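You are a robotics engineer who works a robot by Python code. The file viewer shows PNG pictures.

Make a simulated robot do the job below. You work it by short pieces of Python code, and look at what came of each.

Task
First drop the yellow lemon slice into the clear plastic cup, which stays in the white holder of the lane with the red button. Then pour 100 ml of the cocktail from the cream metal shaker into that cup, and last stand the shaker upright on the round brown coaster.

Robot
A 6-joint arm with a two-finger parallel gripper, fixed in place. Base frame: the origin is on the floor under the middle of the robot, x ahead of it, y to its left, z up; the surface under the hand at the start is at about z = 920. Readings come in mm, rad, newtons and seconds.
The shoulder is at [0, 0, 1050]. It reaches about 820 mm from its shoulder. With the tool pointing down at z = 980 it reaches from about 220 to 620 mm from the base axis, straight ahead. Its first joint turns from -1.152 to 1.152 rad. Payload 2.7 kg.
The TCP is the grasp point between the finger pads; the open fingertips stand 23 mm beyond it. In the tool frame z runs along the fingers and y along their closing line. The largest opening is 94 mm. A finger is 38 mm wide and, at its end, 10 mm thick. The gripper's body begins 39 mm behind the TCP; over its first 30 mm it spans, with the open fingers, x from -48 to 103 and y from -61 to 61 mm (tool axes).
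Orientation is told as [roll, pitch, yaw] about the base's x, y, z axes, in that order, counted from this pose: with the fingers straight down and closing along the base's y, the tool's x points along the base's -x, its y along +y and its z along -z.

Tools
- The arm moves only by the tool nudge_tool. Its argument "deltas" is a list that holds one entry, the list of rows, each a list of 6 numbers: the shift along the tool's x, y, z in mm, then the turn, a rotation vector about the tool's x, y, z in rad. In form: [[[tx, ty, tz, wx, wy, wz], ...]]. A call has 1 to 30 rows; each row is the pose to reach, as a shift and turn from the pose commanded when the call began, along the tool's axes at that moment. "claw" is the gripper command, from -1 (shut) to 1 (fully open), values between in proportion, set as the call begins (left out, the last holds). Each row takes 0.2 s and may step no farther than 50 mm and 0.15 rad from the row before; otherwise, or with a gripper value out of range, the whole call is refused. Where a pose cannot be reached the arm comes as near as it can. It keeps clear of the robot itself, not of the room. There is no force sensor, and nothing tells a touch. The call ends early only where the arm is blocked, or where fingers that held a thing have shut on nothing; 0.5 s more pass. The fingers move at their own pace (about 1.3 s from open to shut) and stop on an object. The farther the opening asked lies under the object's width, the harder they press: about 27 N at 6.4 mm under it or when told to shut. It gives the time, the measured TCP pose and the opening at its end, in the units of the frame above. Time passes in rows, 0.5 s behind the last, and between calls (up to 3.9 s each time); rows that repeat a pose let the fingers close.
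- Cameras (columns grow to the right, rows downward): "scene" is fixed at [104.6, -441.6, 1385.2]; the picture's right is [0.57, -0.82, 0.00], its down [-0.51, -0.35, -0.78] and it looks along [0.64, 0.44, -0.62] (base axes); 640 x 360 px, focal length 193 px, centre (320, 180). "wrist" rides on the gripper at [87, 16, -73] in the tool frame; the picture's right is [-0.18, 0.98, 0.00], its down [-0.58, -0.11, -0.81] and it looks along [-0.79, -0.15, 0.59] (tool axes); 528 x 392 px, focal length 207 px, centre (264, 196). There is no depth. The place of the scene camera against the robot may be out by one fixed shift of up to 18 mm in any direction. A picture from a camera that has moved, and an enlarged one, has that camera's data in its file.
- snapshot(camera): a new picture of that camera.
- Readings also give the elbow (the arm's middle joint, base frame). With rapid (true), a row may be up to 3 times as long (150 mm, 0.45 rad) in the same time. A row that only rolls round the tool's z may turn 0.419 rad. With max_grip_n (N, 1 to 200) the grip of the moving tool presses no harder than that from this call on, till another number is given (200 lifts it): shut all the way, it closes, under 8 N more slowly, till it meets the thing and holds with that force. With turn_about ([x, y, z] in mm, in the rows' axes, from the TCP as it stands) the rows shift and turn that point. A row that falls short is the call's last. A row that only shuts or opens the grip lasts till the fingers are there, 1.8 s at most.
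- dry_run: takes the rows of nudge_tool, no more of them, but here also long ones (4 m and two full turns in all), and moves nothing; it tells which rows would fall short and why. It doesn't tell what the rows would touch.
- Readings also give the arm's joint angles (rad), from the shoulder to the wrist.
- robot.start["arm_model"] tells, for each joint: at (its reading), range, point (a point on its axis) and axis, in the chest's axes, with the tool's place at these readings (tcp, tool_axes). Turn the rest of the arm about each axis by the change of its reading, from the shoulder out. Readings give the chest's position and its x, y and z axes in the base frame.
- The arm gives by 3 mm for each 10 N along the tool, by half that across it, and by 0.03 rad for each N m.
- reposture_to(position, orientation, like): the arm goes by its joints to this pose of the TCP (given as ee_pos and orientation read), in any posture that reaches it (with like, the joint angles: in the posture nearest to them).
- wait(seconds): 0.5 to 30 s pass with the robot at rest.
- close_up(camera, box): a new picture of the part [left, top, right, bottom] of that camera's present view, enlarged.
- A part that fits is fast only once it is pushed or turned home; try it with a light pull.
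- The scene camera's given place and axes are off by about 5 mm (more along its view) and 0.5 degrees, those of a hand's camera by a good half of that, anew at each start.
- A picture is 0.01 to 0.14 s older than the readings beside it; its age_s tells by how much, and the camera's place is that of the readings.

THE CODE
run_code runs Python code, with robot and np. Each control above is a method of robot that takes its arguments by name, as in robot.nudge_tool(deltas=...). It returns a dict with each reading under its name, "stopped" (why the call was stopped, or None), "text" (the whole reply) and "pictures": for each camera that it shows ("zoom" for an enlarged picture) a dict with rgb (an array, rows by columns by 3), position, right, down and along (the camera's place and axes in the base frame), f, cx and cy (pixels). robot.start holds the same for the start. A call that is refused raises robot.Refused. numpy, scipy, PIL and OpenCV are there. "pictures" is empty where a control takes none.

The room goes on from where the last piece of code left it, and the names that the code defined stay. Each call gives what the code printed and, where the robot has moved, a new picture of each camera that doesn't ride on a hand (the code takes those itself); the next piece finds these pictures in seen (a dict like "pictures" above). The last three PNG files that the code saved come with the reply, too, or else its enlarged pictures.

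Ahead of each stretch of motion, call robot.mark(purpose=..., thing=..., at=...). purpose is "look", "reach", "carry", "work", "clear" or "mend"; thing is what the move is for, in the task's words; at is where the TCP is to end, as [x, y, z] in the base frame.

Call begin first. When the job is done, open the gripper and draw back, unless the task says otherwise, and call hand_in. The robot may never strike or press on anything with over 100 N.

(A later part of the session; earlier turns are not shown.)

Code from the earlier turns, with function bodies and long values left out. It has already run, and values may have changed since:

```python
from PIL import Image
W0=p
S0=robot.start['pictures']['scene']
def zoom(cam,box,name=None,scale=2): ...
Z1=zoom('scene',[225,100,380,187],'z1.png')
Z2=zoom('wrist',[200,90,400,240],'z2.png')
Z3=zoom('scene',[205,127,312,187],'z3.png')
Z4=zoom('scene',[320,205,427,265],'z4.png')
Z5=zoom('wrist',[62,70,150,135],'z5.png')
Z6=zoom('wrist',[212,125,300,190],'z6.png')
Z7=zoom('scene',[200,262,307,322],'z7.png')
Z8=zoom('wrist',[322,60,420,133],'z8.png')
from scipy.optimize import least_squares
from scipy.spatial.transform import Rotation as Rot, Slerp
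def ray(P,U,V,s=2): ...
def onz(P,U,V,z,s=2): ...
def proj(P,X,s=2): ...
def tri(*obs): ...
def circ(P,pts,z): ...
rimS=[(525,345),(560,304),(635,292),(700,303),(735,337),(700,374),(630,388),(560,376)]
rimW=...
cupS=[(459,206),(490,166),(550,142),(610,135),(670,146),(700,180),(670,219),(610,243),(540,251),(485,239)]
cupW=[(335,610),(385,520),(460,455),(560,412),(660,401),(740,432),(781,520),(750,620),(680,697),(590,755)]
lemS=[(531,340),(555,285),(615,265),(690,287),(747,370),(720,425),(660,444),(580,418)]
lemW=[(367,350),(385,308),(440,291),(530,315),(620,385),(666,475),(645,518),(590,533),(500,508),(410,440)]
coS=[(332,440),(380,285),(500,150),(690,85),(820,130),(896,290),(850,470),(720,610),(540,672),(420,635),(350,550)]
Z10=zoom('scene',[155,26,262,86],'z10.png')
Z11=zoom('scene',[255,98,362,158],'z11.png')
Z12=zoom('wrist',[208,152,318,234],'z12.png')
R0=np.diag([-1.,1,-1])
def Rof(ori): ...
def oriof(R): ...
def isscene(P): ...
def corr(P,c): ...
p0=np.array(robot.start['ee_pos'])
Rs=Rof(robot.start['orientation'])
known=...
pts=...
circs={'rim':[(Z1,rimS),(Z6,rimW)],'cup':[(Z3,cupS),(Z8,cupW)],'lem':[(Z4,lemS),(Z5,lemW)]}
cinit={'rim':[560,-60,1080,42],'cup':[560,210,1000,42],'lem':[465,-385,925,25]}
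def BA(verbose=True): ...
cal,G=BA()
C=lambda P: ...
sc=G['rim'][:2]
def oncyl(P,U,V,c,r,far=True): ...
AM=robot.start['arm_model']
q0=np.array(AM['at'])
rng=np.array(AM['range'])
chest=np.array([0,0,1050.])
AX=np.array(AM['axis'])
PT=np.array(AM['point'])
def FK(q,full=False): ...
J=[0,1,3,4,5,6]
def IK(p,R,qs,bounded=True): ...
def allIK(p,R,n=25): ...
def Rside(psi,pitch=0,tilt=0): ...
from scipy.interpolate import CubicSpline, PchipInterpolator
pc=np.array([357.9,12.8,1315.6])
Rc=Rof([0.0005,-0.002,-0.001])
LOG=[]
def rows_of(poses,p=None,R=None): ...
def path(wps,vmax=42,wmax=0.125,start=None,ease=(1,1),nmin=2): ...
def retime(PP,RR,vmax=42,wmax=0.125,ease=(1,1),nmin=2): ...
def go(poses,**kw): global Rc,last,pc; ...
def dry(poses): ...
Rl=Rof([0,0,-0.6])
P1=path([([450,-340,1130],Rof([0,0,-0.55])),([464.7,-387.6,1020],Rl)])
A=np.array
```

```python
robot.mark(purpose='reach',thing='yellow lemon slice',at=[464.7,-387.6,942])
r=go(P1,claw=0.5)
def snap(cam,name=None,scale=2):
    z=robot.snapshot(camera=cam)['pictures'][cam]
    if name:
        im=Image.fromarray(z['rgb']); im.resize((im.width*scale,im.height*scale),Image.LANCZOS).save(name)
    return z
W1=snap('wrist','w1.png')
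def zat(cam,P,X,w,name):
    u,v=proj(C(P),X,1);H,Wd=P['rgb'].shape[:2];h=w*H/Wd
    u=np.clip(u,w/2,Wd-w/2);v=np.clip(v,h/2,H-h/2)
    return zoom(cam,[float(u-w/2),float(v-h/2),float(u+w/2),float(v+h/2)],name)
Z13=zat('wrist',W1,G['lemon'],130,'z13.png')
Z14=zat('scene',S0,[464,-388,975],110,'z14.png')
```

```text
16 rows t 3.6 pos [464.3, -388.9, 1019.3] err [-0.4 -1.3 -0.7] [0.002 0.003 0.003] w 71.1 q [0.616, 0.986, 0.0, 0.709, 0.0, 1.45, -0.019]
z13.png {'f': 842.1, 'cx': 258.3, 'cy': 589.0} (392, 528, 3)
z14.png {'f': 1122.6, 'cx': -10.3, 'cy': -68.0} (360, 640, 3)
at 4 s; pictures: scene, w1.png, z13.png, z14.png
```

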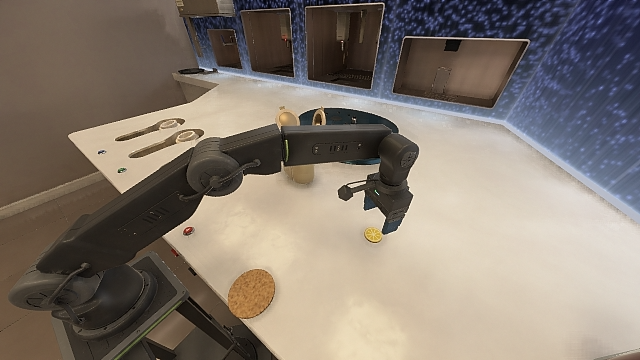

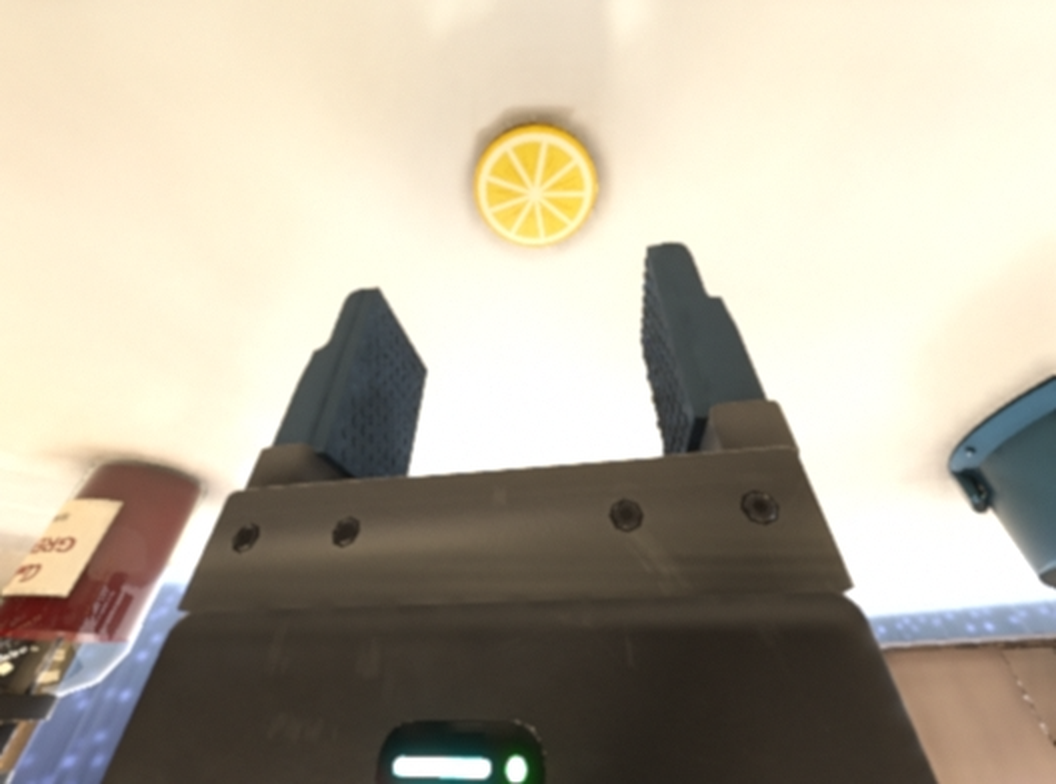

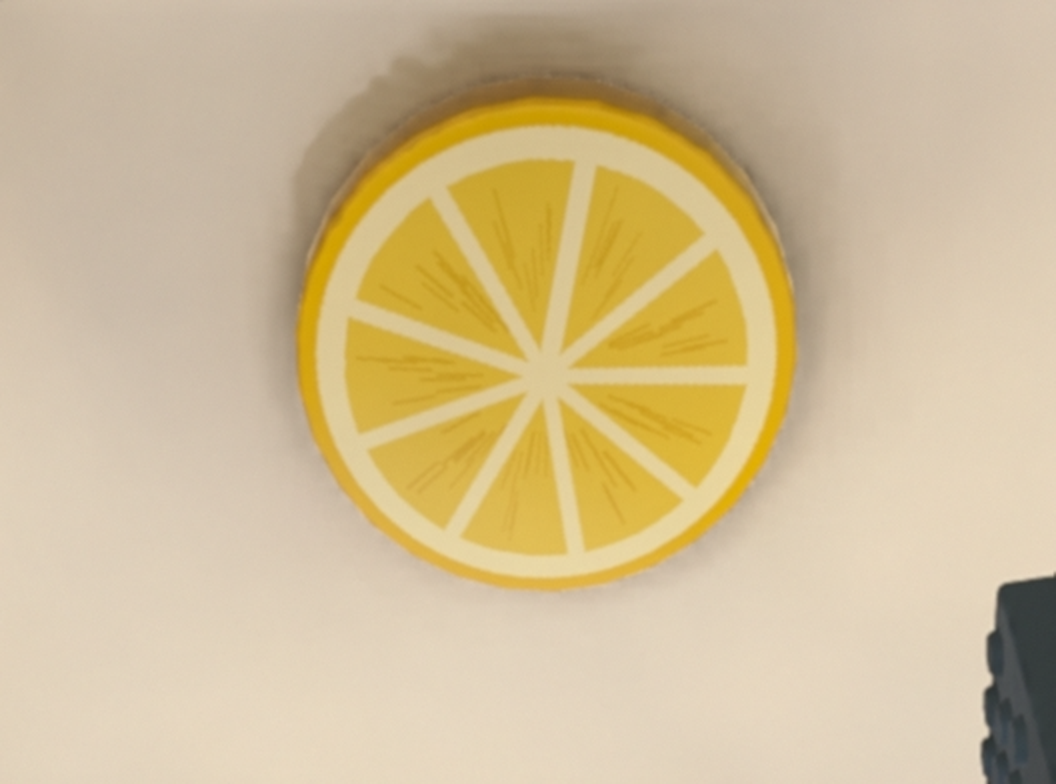

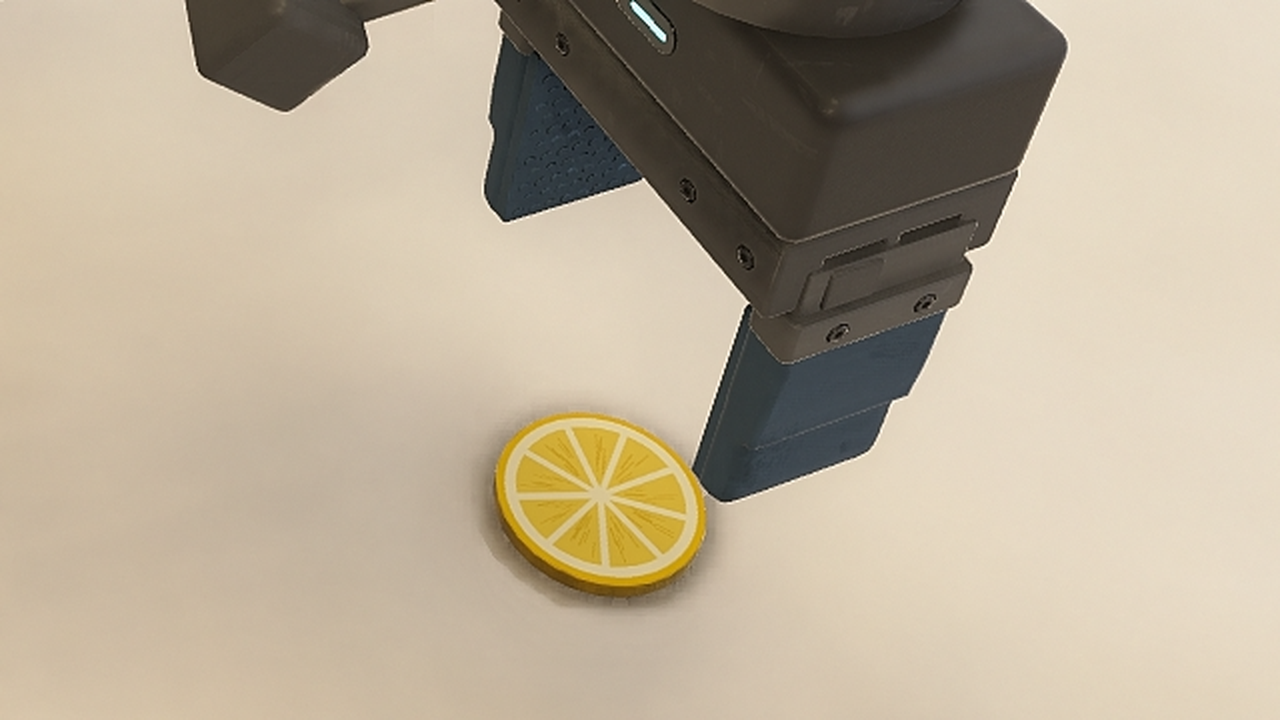

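```python
p1=A(last['ee_pos']);R1=Rof(last['orientation'])
stations=[(p0,Rs,W0['position']),(p1,R1,W1['position'])]
pts['lemon'].append((Z13,545,375))
lemW2=[(298,350),(330,228),(420,130),(545,97),(680,130),(765,230),(795,350),(760,470),(670,560),(545,590),(420,557),(335,470)]
circs['lem'].append((Z13,lemW2))
# tool-frame observations: (picture, station, uv, point or screw index, sigma)
tobs=[(Z10,0,(408,611),[19,47,23],6),(Z10,0,(600,581),[-19,47,23],6),(Z10,0,(714,682),[19,-47,23],6),(Z10,0,(937,646),[-19,-57,23],8),
(Z14,1,(505,221),[19,35.4,23],4),(Z14,1,(694,468),[19,-35.4,23],5),(Z14,1,(871,455),[-19,-45.4,23],6),
(W1,1,(379,288),[19,-35.4,23],4),(W1,1,(427,371),[-19,-35.4,23],4),(W1,1,(647,247),[19,35.4,23],4)]
for P,s,L in [(Z10,0,[(466,150),(402,146),(260,137),(205,134)]),(W0,0,[(245,537),(345,531),(626,514),(759,507)]),(Z14,1,[(745,257),(687,190),(562,45)])]:
    for i,uv in enumerate(L): tobs.append((P,s,uv,i,2))
def stat_of(P):
    if isscene(P): return None
    return int(np.argmin([np.linalg.norm(P['position']-s[2]) for s in stations]))
def corr2(P,c,dS):
    Q=corr(P,c);s=stat_of(P)
    if s is not None and s<len(dS):
        D=Rot.from_rotvec(dS[s][3:]).as_matrix();o=stations[s][0]
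        Q['position']=D@(Q['position']-o)+o+dS[s][:3]
        for k in('right','down','along'): Q[k]=D@Q[k]
    return Q
def BA(verbose=True):
    names=list(pts);cn=list(circs);ns=len(stations);b=16+6*ns
    x0=np.concatenate([np.zeros(12),[30,37,22,-48],np.zeros(6*ns)]+[tri(*pts[n])[0] for n in names]+[cinit[n] for n in cn])
    def f(x):
        c=x[:12];dS=x[16:b].reshape(-1,6);sx,y1,y2,sz=x[12:16]
        scr=[[sx,-y1,sz],[sx,-y2,sz],[sx,y2,sz],[sx,y1,sz]]
        res=[c[:3]/12,c[3:6]/0.007,c[6:9]/2.5,c[9:12]/0.004,(dS[:,:3]/0.6).ravel(),(dS[:,3:]/0.002).ravel()]
        cache={}
        def K(P):
            if id(P) not in cache: cache[id(P)]=corr2(P,c,dS)
            return cache[id(P)]
        for P,s,uv,X,sg in tobs:
            X=scr[X] if isinstance(X,int) else X
            X=stations[s][0]+dS[s][:3]+Rot.from_rotvec(dS[s][3:]).as_matrix()@stations[s][1]@X
            res.append((proj(K(P),X)-uv)/sg)
        for i,n in enumerate(names):
            X=x[b+3*i:b+3+3*i]
            for P,u,v in pts[n]: res.append((proj(K(P),X)-[u,v])/(1+2*P['f']/1000))
        k=b+3*len(names)
        for i,n in enumerate(cn):
            q=x[k+4*i:k+4*i+4]
            for P,pp in circs[n]:
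                Q=K(P);sg=np.linalg.norm(P['position']-cinit[n][:3])/900
                res.append([(np.linalg.norm(onz(Q,u,v,q[2])[:2]-q[:2])-q[3])/sg for u,v in pp])
        return np.concatenate(res)
    r=least_squares(f,x0,x_scale='jac',loss='soft_l1',f_scale=2,max_nfev=40);x=r.x
    sd=np.sqrt(np.diag(np.linalg.inv(r.jac.T@r.jac)))
    out={n:x[b+3*i:b+3+3*i] for i,n in enumerate(names)}
    k=b+3*len(names)
    out.update({n:x[k+4*i:k+4*i+4] for i,n in enumerate(cn)})
    if verbose:
        print('cal',x[:16],'cost',r.cost,len(r.fun),np.abs(r.fun).max(),'sd',sd[k:])
        for n in out: print(n,out[n])
    return x[:12],x[16:b].reshape(-1,6),out
cal,dS,G=BA()
C=lambda P:corr2(P,cal,dS) if (isscene(P) or min(np.linalg.norm(P['position']-s[2]) for s in stations)<3) else corr(P,cal)
print(oncyl(C(Z4),600,444,G['lem'][:2],G['lem'][3],False),oncyl(C(Z4),605,431,G['lem'][:2],G['lem'][3],False),oncyl(C(Z13),545,76,G['lem'][:2],G['lem'][3],False))
```

```text
cal [  4.644  -1.208   2.579  -0.007   0.009  -0.      2.604  -2.921   4.401  -0.003   0.001  -0.003  26.126  38.3    21.071 -48.581] cost 41.74538622627611 186 2.5058120386055975 sd [1.001 0.763 0.96  0.176 1.84  1.528 1.673 0.256 0.924 0.763 1.26  0.158]
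lemon [ 469.302 -385.333  921.133]
tab1a [ 594.911   56.68  1159.411]
tab1b [ 612.867   49.808 1159.441]
tab2a [ 634.295  -93.366 1181.179]
tab2b [ 624.107 -109.29  1181.791]
disc [ 943.423   23.124 1015.147]
knob [ 938.331  -77.378 1049.88 ]
bolt1 [ 865.663   -8.321 1020.964]
bolt2 [ 910.415  -52.862 1021.029]
blk [ 529.18   -33.479 1041.937]
blkb [530.437 -33.152 916.715]
sm [ 570.869   21.574 1062.777]
rim [ 566.079  -58.196 1076.348   42.417]
cup [569.591 213.244 984.713  42.509]
lem [ 469.353 -385.126  920.841   25.124]
[ 444.336 -387.442  916.067] [ 444.36  -387.691  921.434] [ 451.122 -367.839  915.989]
at 4 s; pictures: none, as the robot has not moved
```

```python
robot.mark(purpose='reach',thing='yellow lemon slice',at=[469,-385,940.8])
r=go(path([([469,-384.7,940.8],Rl)],vmax=30))
W2=snap('wrist','w2.png')
Z15=zat('wrist',W2,G['lemon'],230,'z15.png')
Z16=zat('scene',S0,[469,-385,935],107,'z16.png')
```

```text
5 rows t 4.9 pos [469.4, -383.8, 942.7] err [0.4 0.9 1.9] [0.002 0.001 0.006] w 70.8 q [0.607, 1.047, 0.0, 0.833, 0.0, 1.264, -0.01]
z15.png {'f': 475.9, 'cx': 274.8, 'cy': 277.7} (392, 528, 3)
z16.png {'f': 1154.3, 'cx': -2.9, 'cy': -126.8} (360, 640, 3)
at 5 s; pictures: scene, w2.png, z15.png, z16.png
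```

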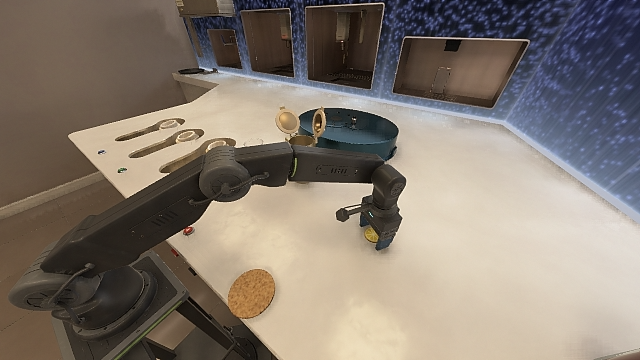

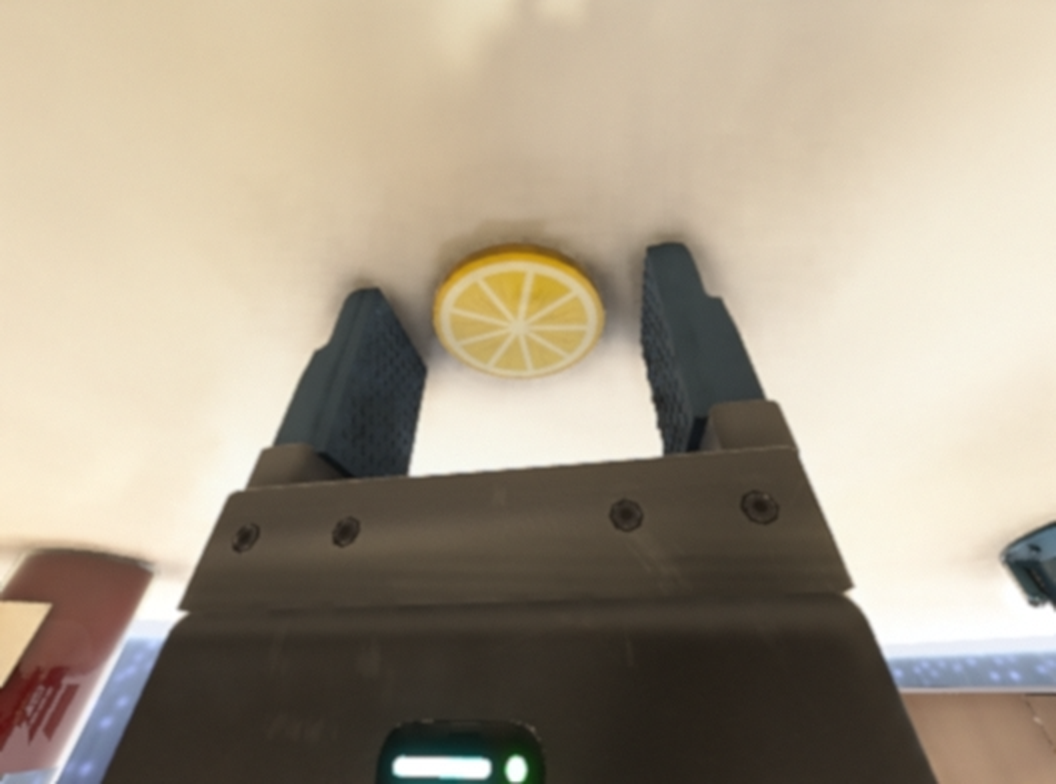

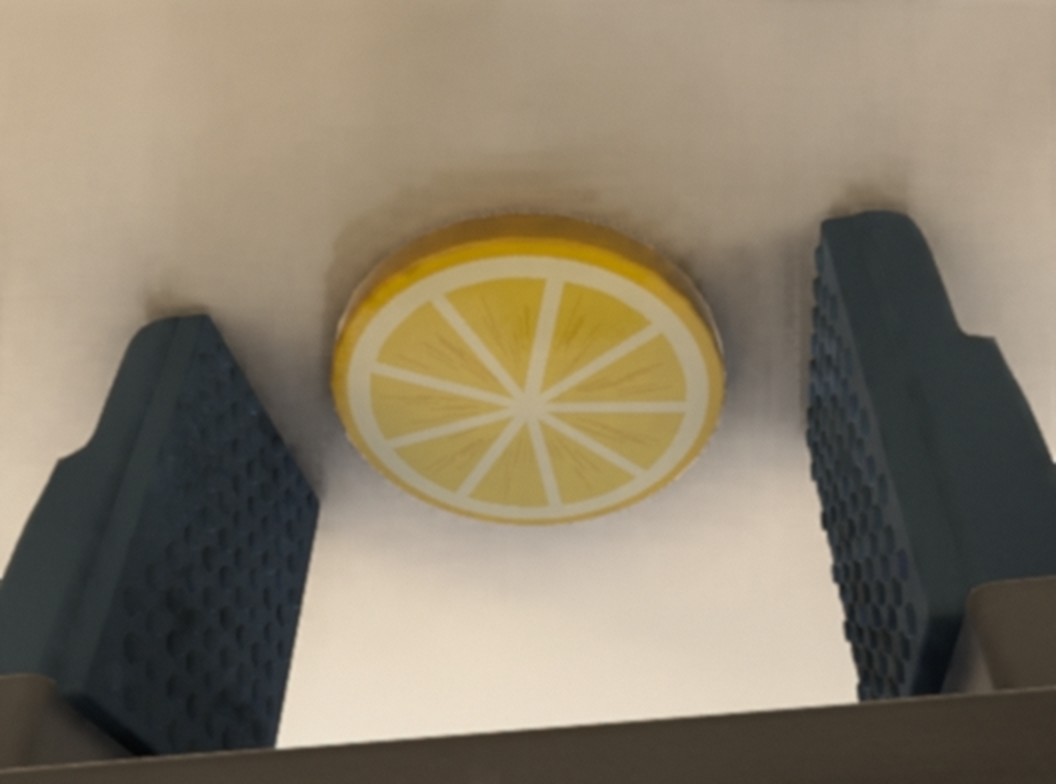

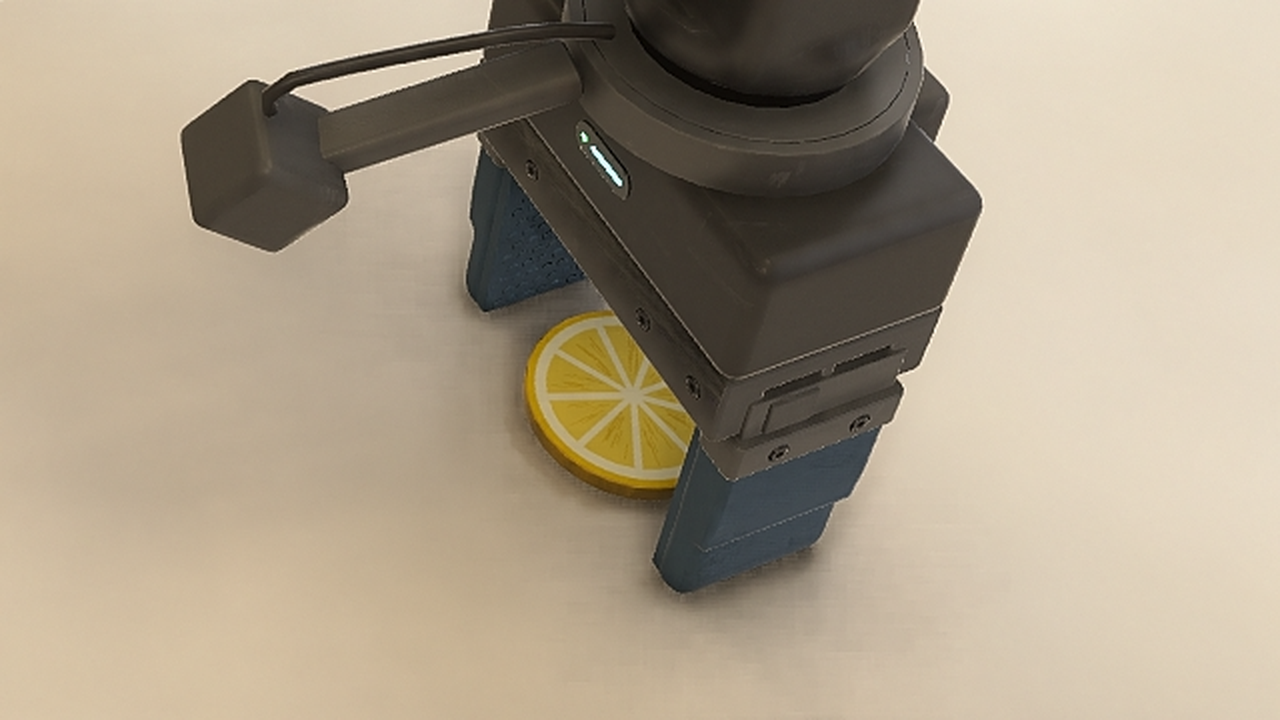

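```python
rr=robot.snapshot(camera='wrist');print(rr.keys(),rr['pictures']['wrist']['position'],W2['position'],Z15['position'])
def Aof(P): return np.stack([P['right'],P['down'],P['along']],1)
camT=R1.T@(W1['position']-p1);camR=R1.T@Aof(W1);print(camT,Rs.T@(W0['position']-p0))
camT=Rs.T@(W0['position']-p0);camR=Rs.T@Aof(W0)
def pose_of(P):
    R=Rot.from_matrix(Aof(P)@camR.T).as_matrix();return P['position']-R@camT,R
print(pose_of(W1)[0],pose_of(Z13)[0],pose_of(W2)[0],pose_of(rr['pictures']['wrist'])[0])
stations.append((*pose_of(Z15),Z15['position']))
pts['lemon'].append((Z15,528,406))
circs['lem'].append((Z15,[(332,380),(365,303),(440,253),(530,236),(620,255),(695,310),(724,385),(700,452),(630,505),(535,524),(440,506),(365,453)]))
tobs+=[(Z16,2,(487,311),[19,35.4,23],4),(Z16,2,(653,560),[19,-35.4,23],5),(Z16,2,(693,387),0,2),(Z16,2,(643,320),1,2),(Z16,2,(532,170),2,2)]
cal,dS,G=BA();print(dS)
```

```text
dict_keys(['stopped', 'text', 'taken', 'pictures']) [ 406.1 -322.3 1016.4] [ 406.1 -322.3 1016.4] [ 406.1 -322.3 1016.4]
[ 88.761  17.371 -73.046] [ 85.61   15.528 -73.757]
[ 462.694 -385.834 1018.763] [ 462.694 -385.834 1018.763] [ 468.028 -383.515  942.725] [ 468.028 -383.515  942.725]
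cal [  7.283  -0.658   4.475  -0.005   0.003  -0.001   2.802  -3.307   3.339  -0.002   0.001  -0.007  25.695  39.145  21.523 -48.437] cost 71.9917542304688 216 8.028970327837843 sd [0.884 0.653 0.822 0.164 1.572 1.222 1.414 0.232 0.692 0.63  0.834 0.128]
lemon [ 467.574 -384.216  924.634]
tab1a [ 593.19    56.72  1159.889]
tab1b [ 611.085   49.882 1159.94 ]
tab2a [ 633.043  -93.084 1181.567]
tab2b [ 622.938 -109.038 1182.17 ]
disc [ 937.238   23.306 1017.656]
knob [ 933.038  -76.478 1051.853]
bolt1 [ 860.709   -8.025 1023.16 ]
bolt2 [ 905.099  -52.209 1023.284]
blk [ 527.448  -33.657 1043.064]
blkb [528.039 -33.535 919.187]
sm [ 568.811   21.386 1063.889]
rim [ 564.444  -58.231 1077.256   42.338]
cup [565.646 211.19  987.726  42.187]
lem [ 467.787 -384.208  924.119   24.67 ]
[[ 0.177 -0.093  0.072  0.001  0.002  0.002]
 [ 0.194  0.594  0.107 -0.016 -0.004 -0.001]
 [-0.406 -0.461 -0.174  0.002  0.001  0.001]]
at 5 s; pictures: none, as the robot has not moved
```

```python
print(camR.T, (R1.T@Aof(W1)).T, (Rof(last['orientation']).T@Aof(W2)).T)
camT=A([87,16,-73.])
camR=Rot.from_matrix([Rs.T@Aof(W0),R1.T@Aof(W1),Rof(last['orientation']).T@Aof(W2)]).mean().as_matrix()
stations[:]=[(*pose_of(P),P['position']) for P in (W0,W1,W2)]
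for s in stations: print(s[0],oriof(s[1]))
cal,dS,G=BA();print(dS)
```

```text
[[-0.183  0.983 -0.002]
 [-0.583 -0.11  -0.805]
 [-0.792 -0.146  0.593]] [[-0.183  0.983  0.   ]
 [-0.582 -0.108 -0.806]
 [-0.792 -0.148  0.592]] [[-0.187  0.982  0.002]
 [-0.581 -0.109 -0.807]
 [-0.792 -0.151  0.591]]
[ 358.715   12.601 1316.015] [ 0.002 -0.002 -0.001]
[ 463.675 -386.737 1019.371] [-0.     0.004 -0.596]
[ 469.008 -384.417  943.337] [-0.001  0.001 -0.596]
cal [  7.241  -0.618   5.272  -0.005   0.003   0.      2.559  -2.792   3.242   0.001   0.002  -0.006  26.542  39.256  21.539 -48.018] cost 38.93928019146658 216 2.2091447460714773 sd [0.857 0.639 0.797 0.162 1.511 1.203 1.331 0.231 0.698 0.586 0.818 0.122]
lemon [ 467.584 -383.761  924.502]
tab1a [ 593.34    56.901 1159.829]
tab1b [ 611.235   50.061 1159.876]
tab2a [ 633.066  -92.946 1181.441]
tab2b [ 622.945 -108.898 1182.038]
disc [ 937.323   23.633 1017.566]
knob [ 933.029  -76.182 1051.702]
bolt1 [ 860.733   -7.715 1023.087]
bolt2 [ 905.087  -51.893 1023.173]
blk [ 527.393  -33.396 1043.112]
blkb [527.929 -33.162 919.41 ]
sm [ 568.81    21.623 1063.915]
rim [ 564.37   -57.981 1077.275   42.325]
cup [565.519 211.324 988.128  42.205]
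lem [ 467.722 -383.638  924.073   24.709]
[[ 0.102  0.017 -0.165  0.    -0.     0.001]
 [ 0.488 -0.374  0.35  -0.001  0.    -0.   ]
 [-0.651  0.364 -0.167  0.001  0.001  0.   ]]
at 5 s; pictures: none, as the robot has not moved
```

```python
robot.mark(purpose='reach',thing='yellow lemon slice',at=[469,-384.5,943.2])
r=go([(A([469,-384.5,943.2]),Rl)]*5,claw=-1,max_grip_n=10)
W3=snap('wrist')
Z=zat('wrist',W2,G['lemon'],230,'z15.png');print(pose_of(W3)[0])
```

```text
5 rows t 6.4 pos [469.5, -384.2, 942.8] err [ 0.5  0.3 -0.4] [0.002 0.001 0.006] w 55.5 q [0.606, 1.047, 0.0, 0.834, 0.0, 1.262, -0.009]
z15.png {'f': 475.9, 'cx': 274.8, 'cy': 270.6} (392, 528, 3)
[ 469.921 -384.473  942.827]
at 7 s; pictures: scene, z15.png
```

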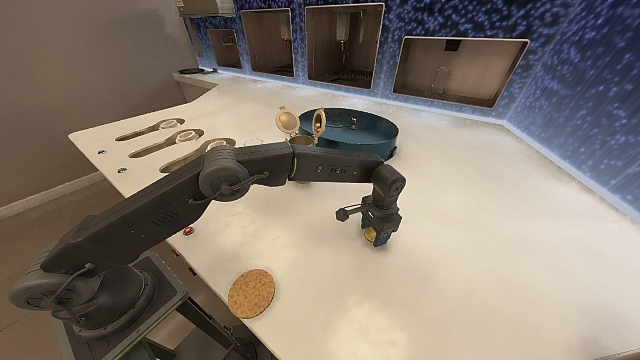

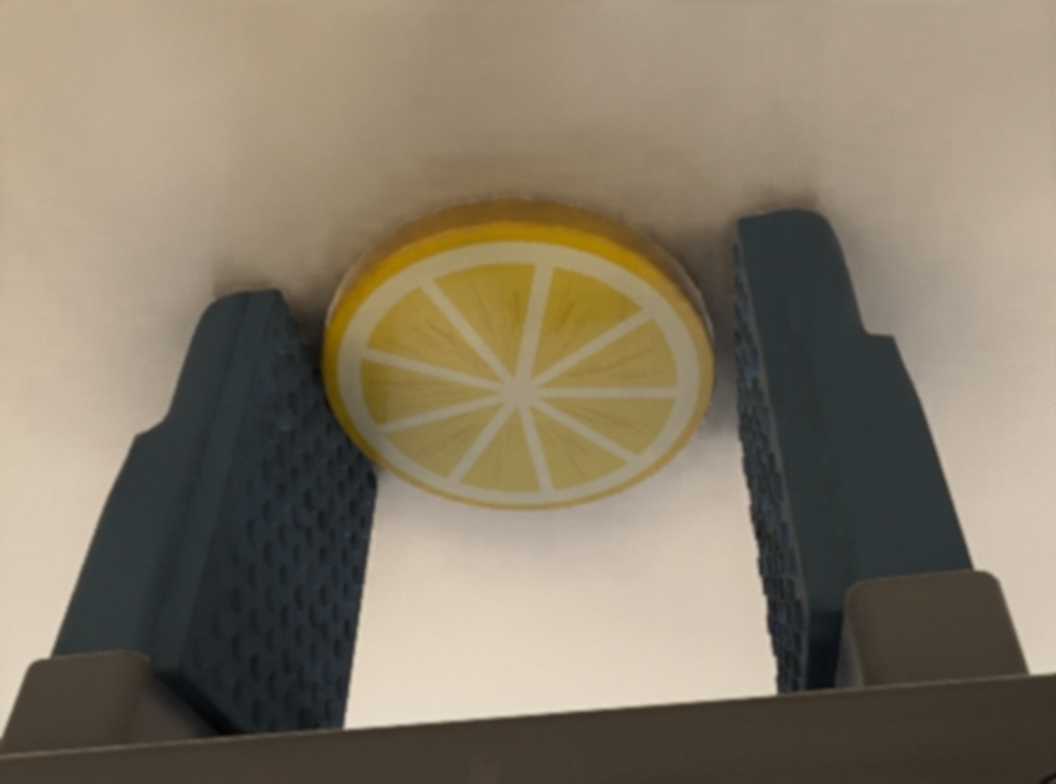

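```python
r=robot.wait(seconds=0.7);print(r['text'])
Z=zat('wrist',W2,G['lemon'],230,'z15.png')
```

```text
time_s: 7.4
ee_pos: [469.4, -384.2, 942.8]
orientation: [0.001, 0.002, -0.594]
width: 46.6
joint angles: [0.606, 1.047, 0.0, 0.834, 0.0, 1.262, -0.009]
elbow: [239.8, -167.8, 1187.0]
chest position: [0.6, -0.4, 1049.9]
chest axes: [[1.0, 0.0, 0.0], [0.0, 1.0, 0.0], [0.0, 0.0, 1.0]]
z15.png {'f': 475.9, 'cx': 274.8, 'cy': 270.6} (392, 528, 3)
at 7 s; pictures: scene, z15.png
```

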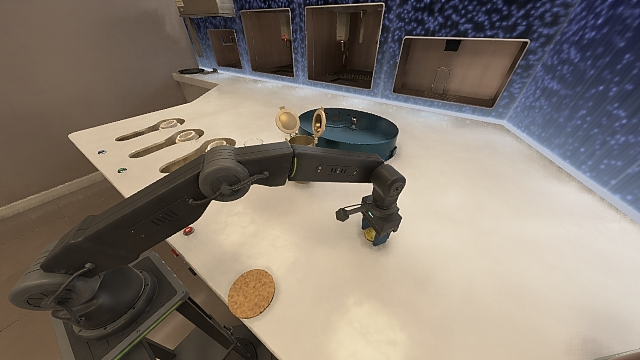

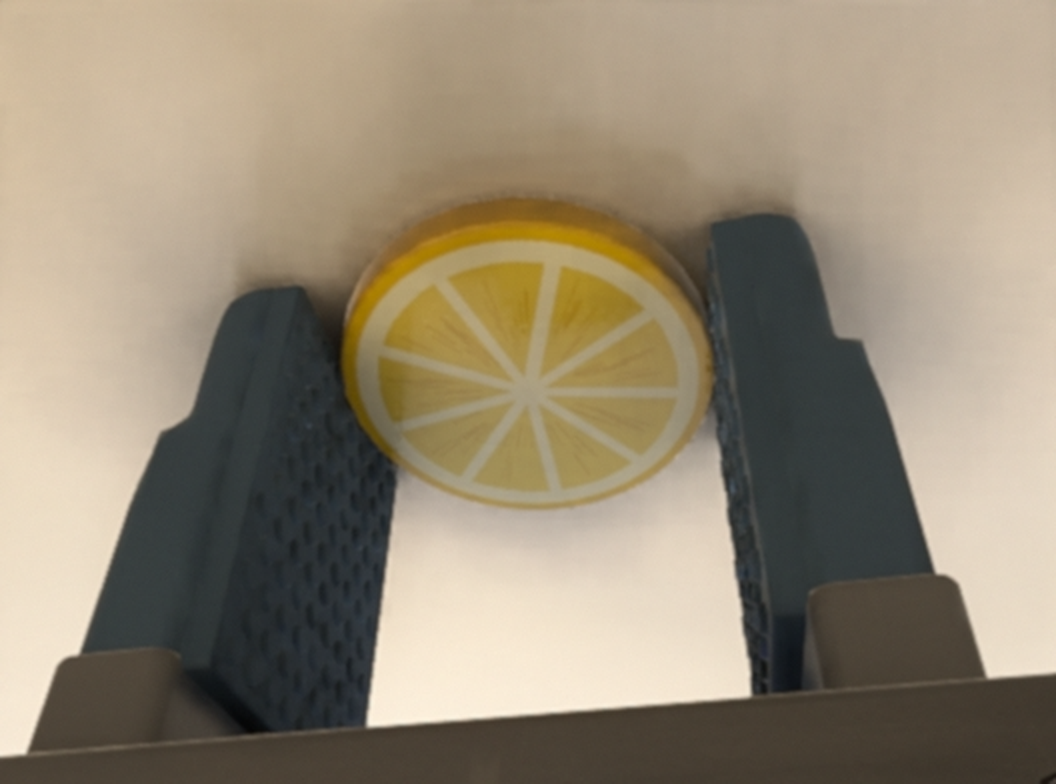

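```python
robot.mark(purpose='carry',thing='yellow lemon slice',at=[566,211,1018])
P2=path([([469,-382,1000],Rl),([472,-290,1150],Rl),([478,-130,1212],Rl)],vmax=40)
r=go(P2)
W4=snap('wrist','w4.png')
Z17=zat('wrist',W4,[564,-58,1077],110,'z17.png')
```

```text
STOPPED time_s: 10.5
ee_pos: [478.1, -130.1, 1211.9]
orientation: [0.0, 0.0, -0.602]
width: 30.4
joint angles: [0.166, 0.503, 0.0, 0.948, 0.002, 1.693, 0.433]
elbow: [172.3, -31.0, 1316.5]
joints allow a turn about the tool's z of: [2.443, -3.316]
chest position: [0.6, -0.4, 1049.9]
chest axes: [[1.0, 0.0, 0.0], [0.0, 1.0, 0.0], [0.0, 0.0, 1.0]]
stopped in row 13: the held thing left the tool; the commanded pose is now the measured one
13 rows t 10.5 pos [478.1, -130.1, 1211.9] err [  9.1 254.4 268.7] [ 0.     0.    -0.002] w 30.4 q [0.166, 0.503, 0.0, 0.948, 0.002, 1.693, 0.433]
z17.png {'f': 994.8, 'cx': -278.7, 'cy': 720.7} (392, 528, 3)
at 12 s; pictures: scene, w4.png, z17.png
```

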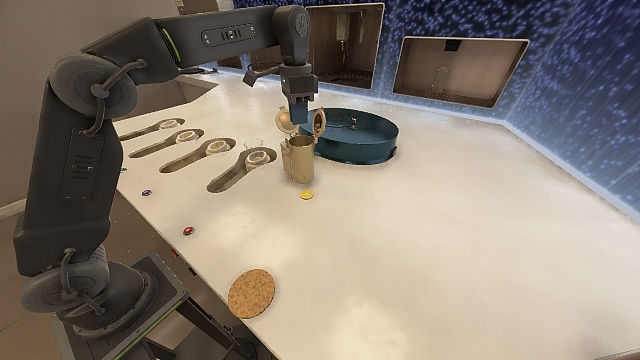

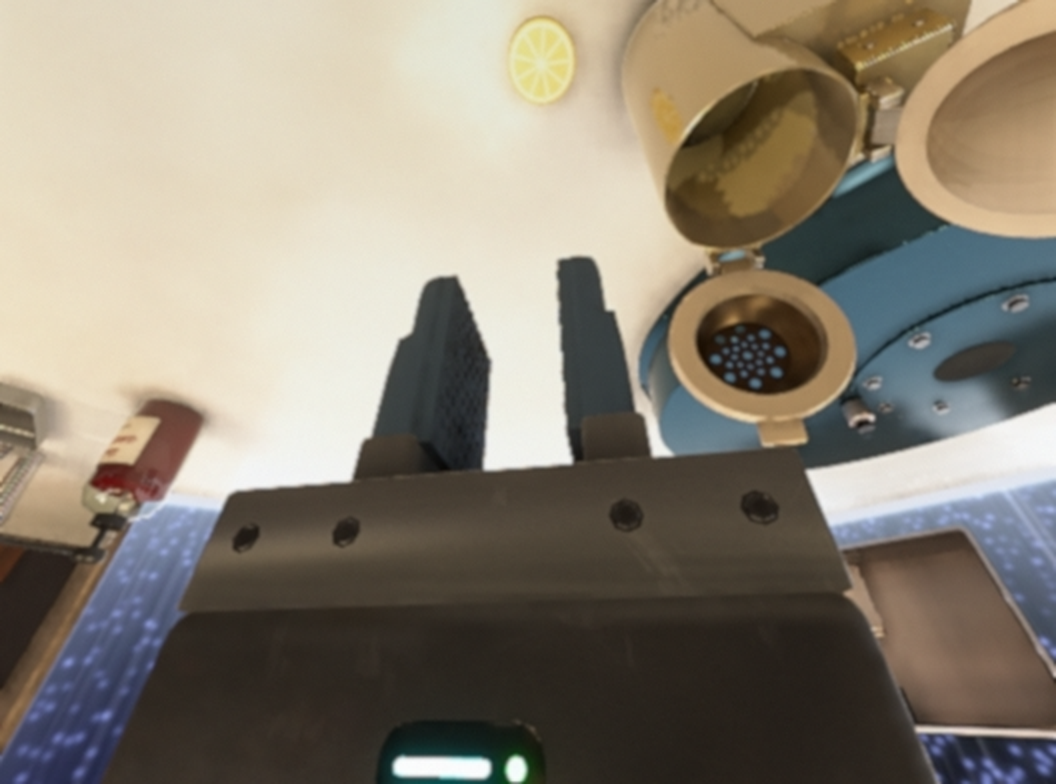

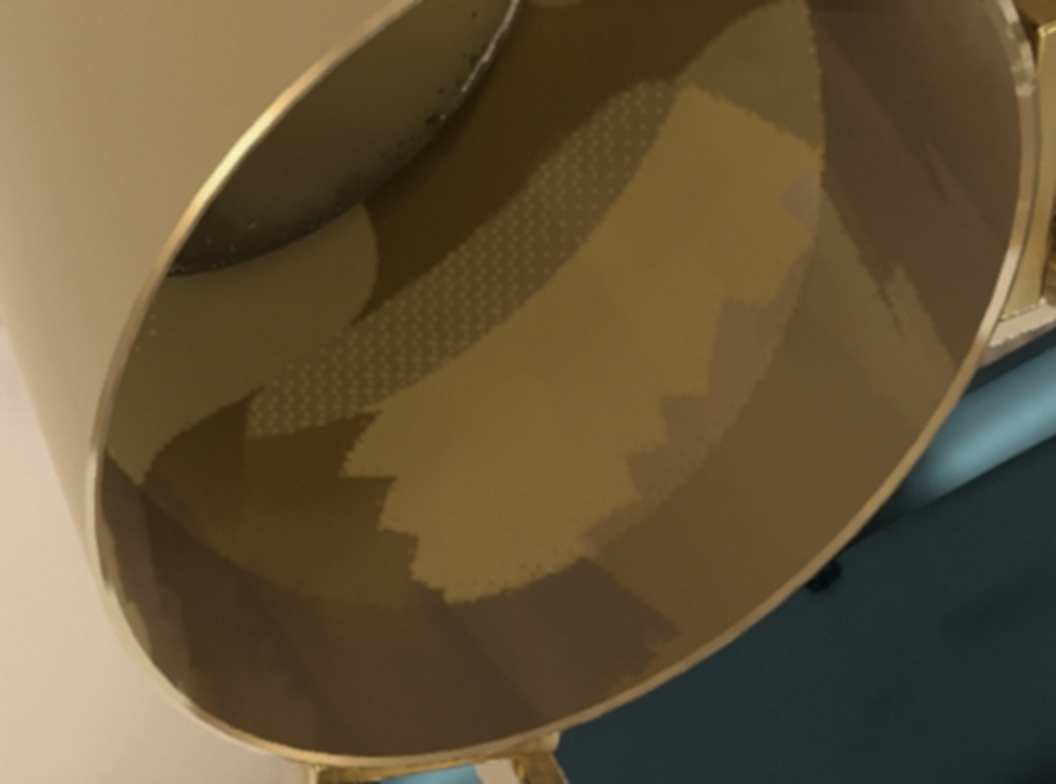

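```python
W5=snap('wrist');print(pose_of(W4)[0],pose_of(W5)[0],oriof(pose_of(W5)[1]))
Z18=zoom('wrist',[226,0,314,65],'z18.png')
Z19=zoom('scene',[253,150,360,210],'z19.png')
Z20=zoom('wrist',[305,0,490,137],'z20.png')
```

```text
[ 478.71  -129.129 1210.635] [ 478.912 -129.14  1211.045] [ 0.001 -0.001 -0.6  ]
z18.png {'f': 1244.0, 'cx': 228.0, 'cy': 1176.0} (392, 528, 3)
z19.png {'f': 1154.6, 'cx': 400.7, 'cy': 180.0} (360, 640, 3)
z20.png {'f': 591.8, 'cx': -117.0, 'cy': 559.4} (392, 528, 3)
at 12 s; pictures: z18.png, z19.png, z20.png
```

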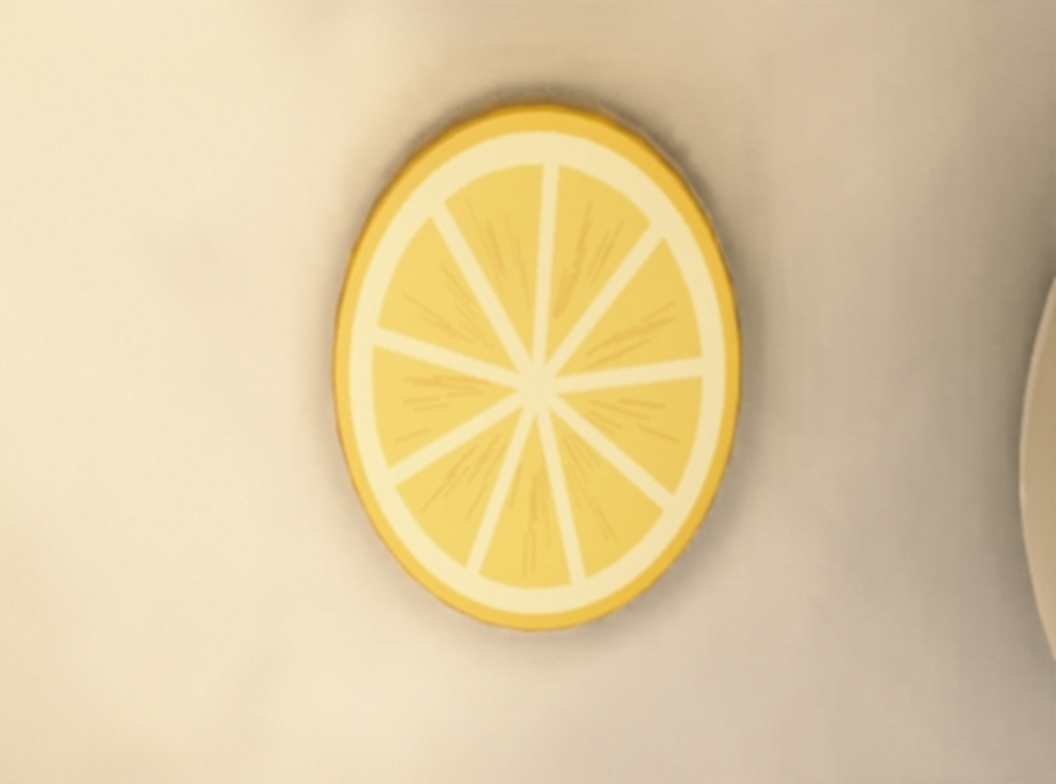

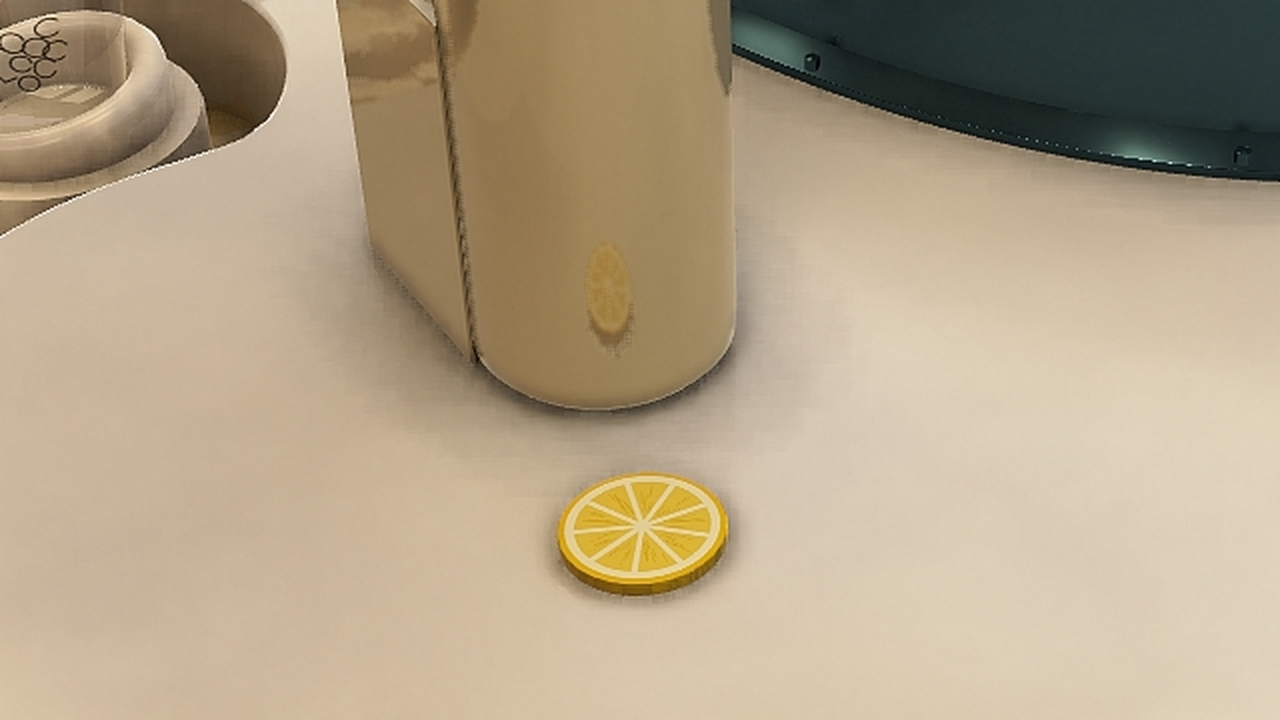

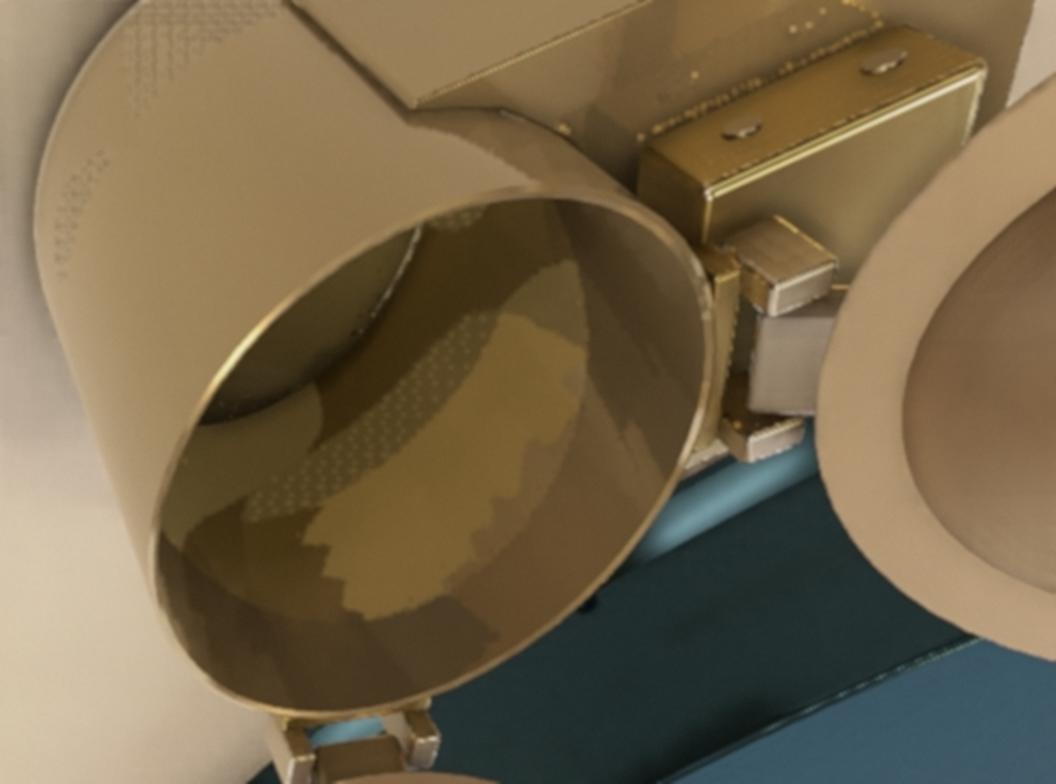

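```python
stations.append((*pose_of(Z20),Z20['position']))
pts['lemon2']=[(Z18,537,385),(Z19,642,526)]
pts['blk'].append((Z20,413,107));pts['sm'].append((Z20,984,66))
circs['rim'].append((Z20,[(153,545),(190,430),(255,335),(400,233),(550,195),(660,225),(713,320),(690,450),(610,570),(480,675),(330,715),(225,688),(170,620)]))
circs['lem2']=[(Z18,[(336,380),(380,195),(540,103),(680,175),(739,370),(690,545),(540,630),(400,555)]),(Z19,[(558,535),(585,492),(650,472),(710,490),(729,522),(700,568),(635,585),(578,568)])];cinit['lem2']=[490,-135,925,25]
cal,dS,G=BA()
sc=G['rim'][:2]
for uv in [(440,603),(590,548),(720,430),(800,280),(822,150),(250,565),(130,475)]: print('lvl',oncyl(C(Z17),*uv,sc,41.3))
for uv in [(370,620),(450,593),(585,380),(580,290),(250,602)]: print('lvl',oncyl(C(Z20),*uv,sc,41.3))
for uv in [(205,425),(310,380),(380,310),(420,230)]: print('bot',oncyl(C(Z20),*uv,sc,41.3))
print('inner',circ(C(Z17),[(101,500),(172,265),(420,2),(1018,200),(960,380),(760,600),(560,720),(400,750),(220,712)],G['rim'][2]))
print('outer',circ(C(Z17),[(84,500),(157,265),(392,2),(1035,200),(980,380),(775,610),(400,766),(210,726)],G['rim'][2]))
```

```text
cal [  7.598  -0.981   5.394  -0.006   0.002   0.001   2.565  -2.69    3.235   0.001   0.002  -0.007  26.468  39.273  21.544 -48.051] cost 61.39676928310658 259 2.6091714169210136 sd [0.764 0.581 0.718 0.141 1.415 1.174 1.253 0.228 0.68  0.579 0.801 0.12  0.872 0.65  0.936 0.167]
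lemon [ 467.634 -383.812  924.46 ]
tab1a [ 593.566   56.97  1159.596]
tab1b [ 611.465   50.133 1159.629]
tab2a [ 633.355  -92.89  1181.196]
tab2b [ 623.238 -108.847 1181.804]
disc [ 937.412   23.735 1017.068]
knob [ 933.185  -76.08  1051.215]
bolt1 [ 860.841   -7.629 1022.652]
bolt2 [ 905.206  -51.8   1022.707]
blk [ 527.74   -33.455 1042.779]
blkb [527.943 -33.166 919.242]
sm [ 569.104   21.801 1063.777]
lemon2 [ 492.866 -128.555  924.957]
rim [ 564.623  -57.962 1077.01    42.223]
cup [565.519 211.355 987.916  42.185]
lem [ 467.761 -383.686  924.04    24.711]
lem2 [ 493.126 -128.503  924.073   24.266]
lvl [ 602.302  -74.874 1049.031]
lvl [ 605.91   -59.025 1051.472]
lvl [ 603.124  -43.014 1049.646]
lvl [ 595.584  -30.628 1044.567]
lvl [ 587.771  -23.759 1037.801]
lvl [ 589.918  -90.61  1036.526]
lvl [ 576.966  -97.375 1022.643]
lvl [ 602.975  -73.288 1050.133]
lvl [ 605.9    -59.355 1053.249]
lvl [ 590.797  -26.015 1040.837]
lvl [ 581.502  -20.268 1029.998]
lvl [ 590.201  -90.389 1038.315]
bot [596.223 -84.554 954.442]
bot [605.838 -60.61  952.814]
bot [602.639 -41.823 952.923]
bot [593.643 -28.576 951.549]
inner (array([564.064, -57.758,  41.361]), np.float64(0.48824071193522656))
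outer (array([564.439, -57.881,  43.089]), np.float64(0.5783738903991491))
at 12 s; pictures: none, as the robot has not moved
```

```python
from PIL import ImageDraw
pc=A(last['ee_pos']);Rc=Rof(last['orientation']);qn=A(last['joint angles'])
Z21=zoom('scene',[170,0,400,130],'z21.png')
im=Image.open('z21.png');d=ImageDraw.Draw(im)
p,R,ps=FK(qn,True);print(p,ps)
ax5=A([np.sin(qn[0]),np.cos(qn[0]),0]);fw=A([np.cos(qn[0]),-np.sin(qn[0]),0])
t=np.linspace(0,2*np.pi,50)
for off,col in((-30,'red'),(25,'green'),(75,'blue')):
    X=ps[5]+off*ax5+30*(np.outer(np.cos(t),fw)+np.outer(np.sin(t),[0,0,1]))
    d.line([tuple(x) for x in proj(C(Z21),X)],fill=col)
im.save('z21.png')
Z22=zoom('wrist',[325,25,413,90],'z22.png')
```

```text
z21.png {'f': 534.5, 'cx': 416.9, 'cy': 498.5} (360, 640, 3)
[ 478.191 -129.082 1210.926] [[   0.       0.     933.   ]
 [   0.       0.    1050.   ]
 [  45.667   -7.668 1134.111]
 [ 176.49   -29.586 1316.769]
 [ 273.529  -45.778 1356.992]
 [ 478.529 -129.372 1382.926]
 [ 478.381 -129.289 1317.926]]
z22.png {'f': 1244.0, 'cx': -366.0, 'cy': 1027.0} (392, 528, 3)
at 12 s; pictures: z21.png, z22.png
```

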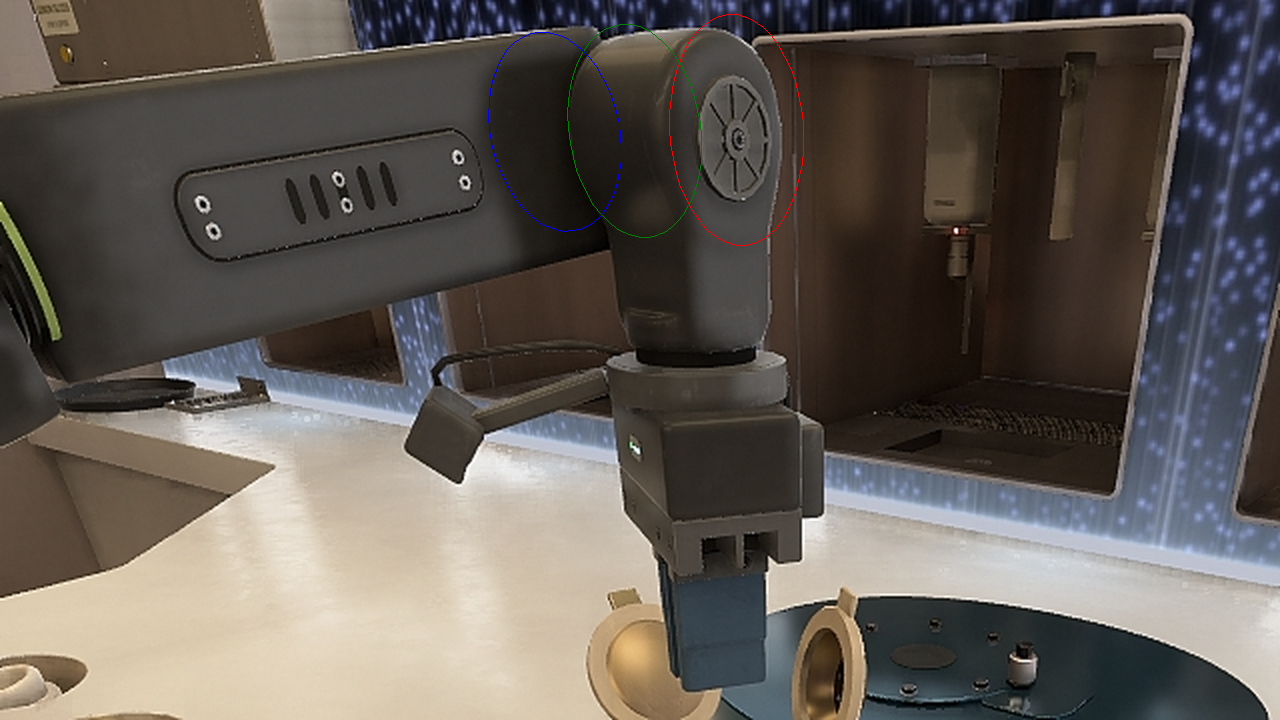

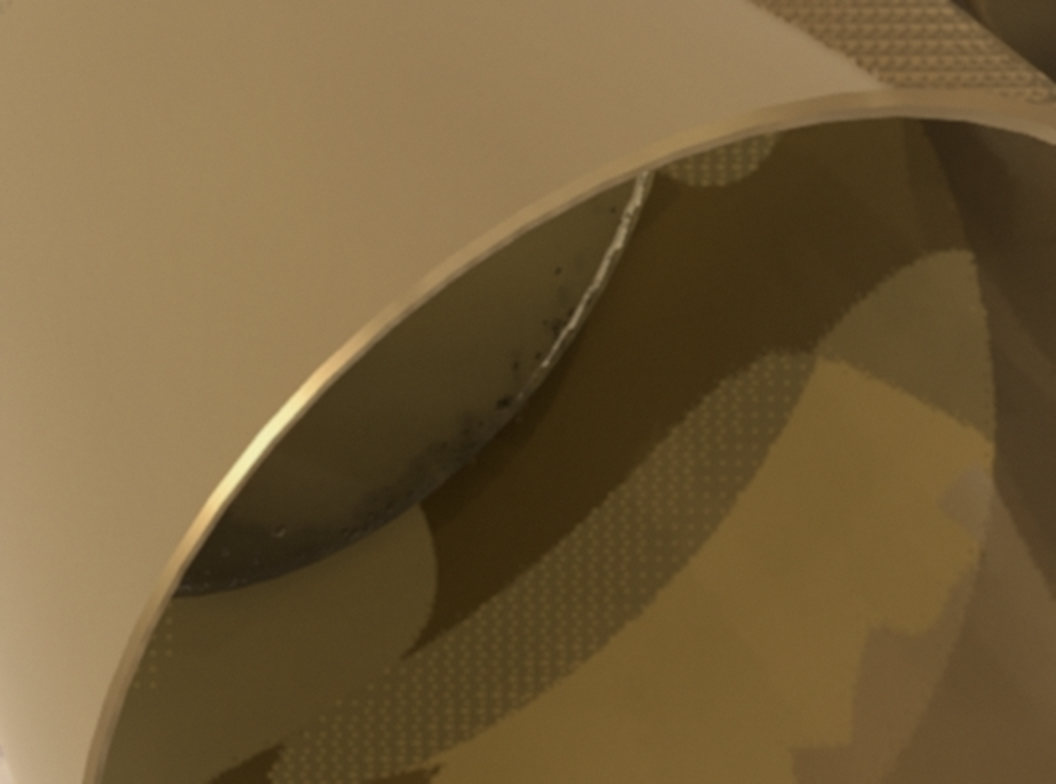

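```python
Rl2=Rof([0,0,0.78]);g2=A([493,-128.5,0])+4*Rl2[:,0]
robot.mark(purpose='mend',thing='yellow lemon slice',at=[g2[0],g2[1],943])
P3=path([([478,-140,1100],Rof([0,0,0.6])),([g2[0]-3,g2[1]-3,1030],Rl2),([g2[0],g2[1],968],Rl2)],wmax=0.14)
dry(P3)
r=go(P3,claw=0.3)
W6=snap('wrist','w6.png')
Z23=zoom('scene',[230,105,390,215],'z23.png')
```

```text
every row is in reach
15 rows t 15.4 pos [489.4, -130.0, 967.8] err [-0.756  1.313 -0.2  ] [0.001 0.006 0.004] w 61.1 q [0.162, 0.661, 0.0, 1.468, 0.0, 1.019, -0.944]
z23.png {'f': 631.7, 'cx': 352.7, 'cy': 245.5} (360, 640, 3)
at 15 s; pictures: scene, w6.png, z23.png
```

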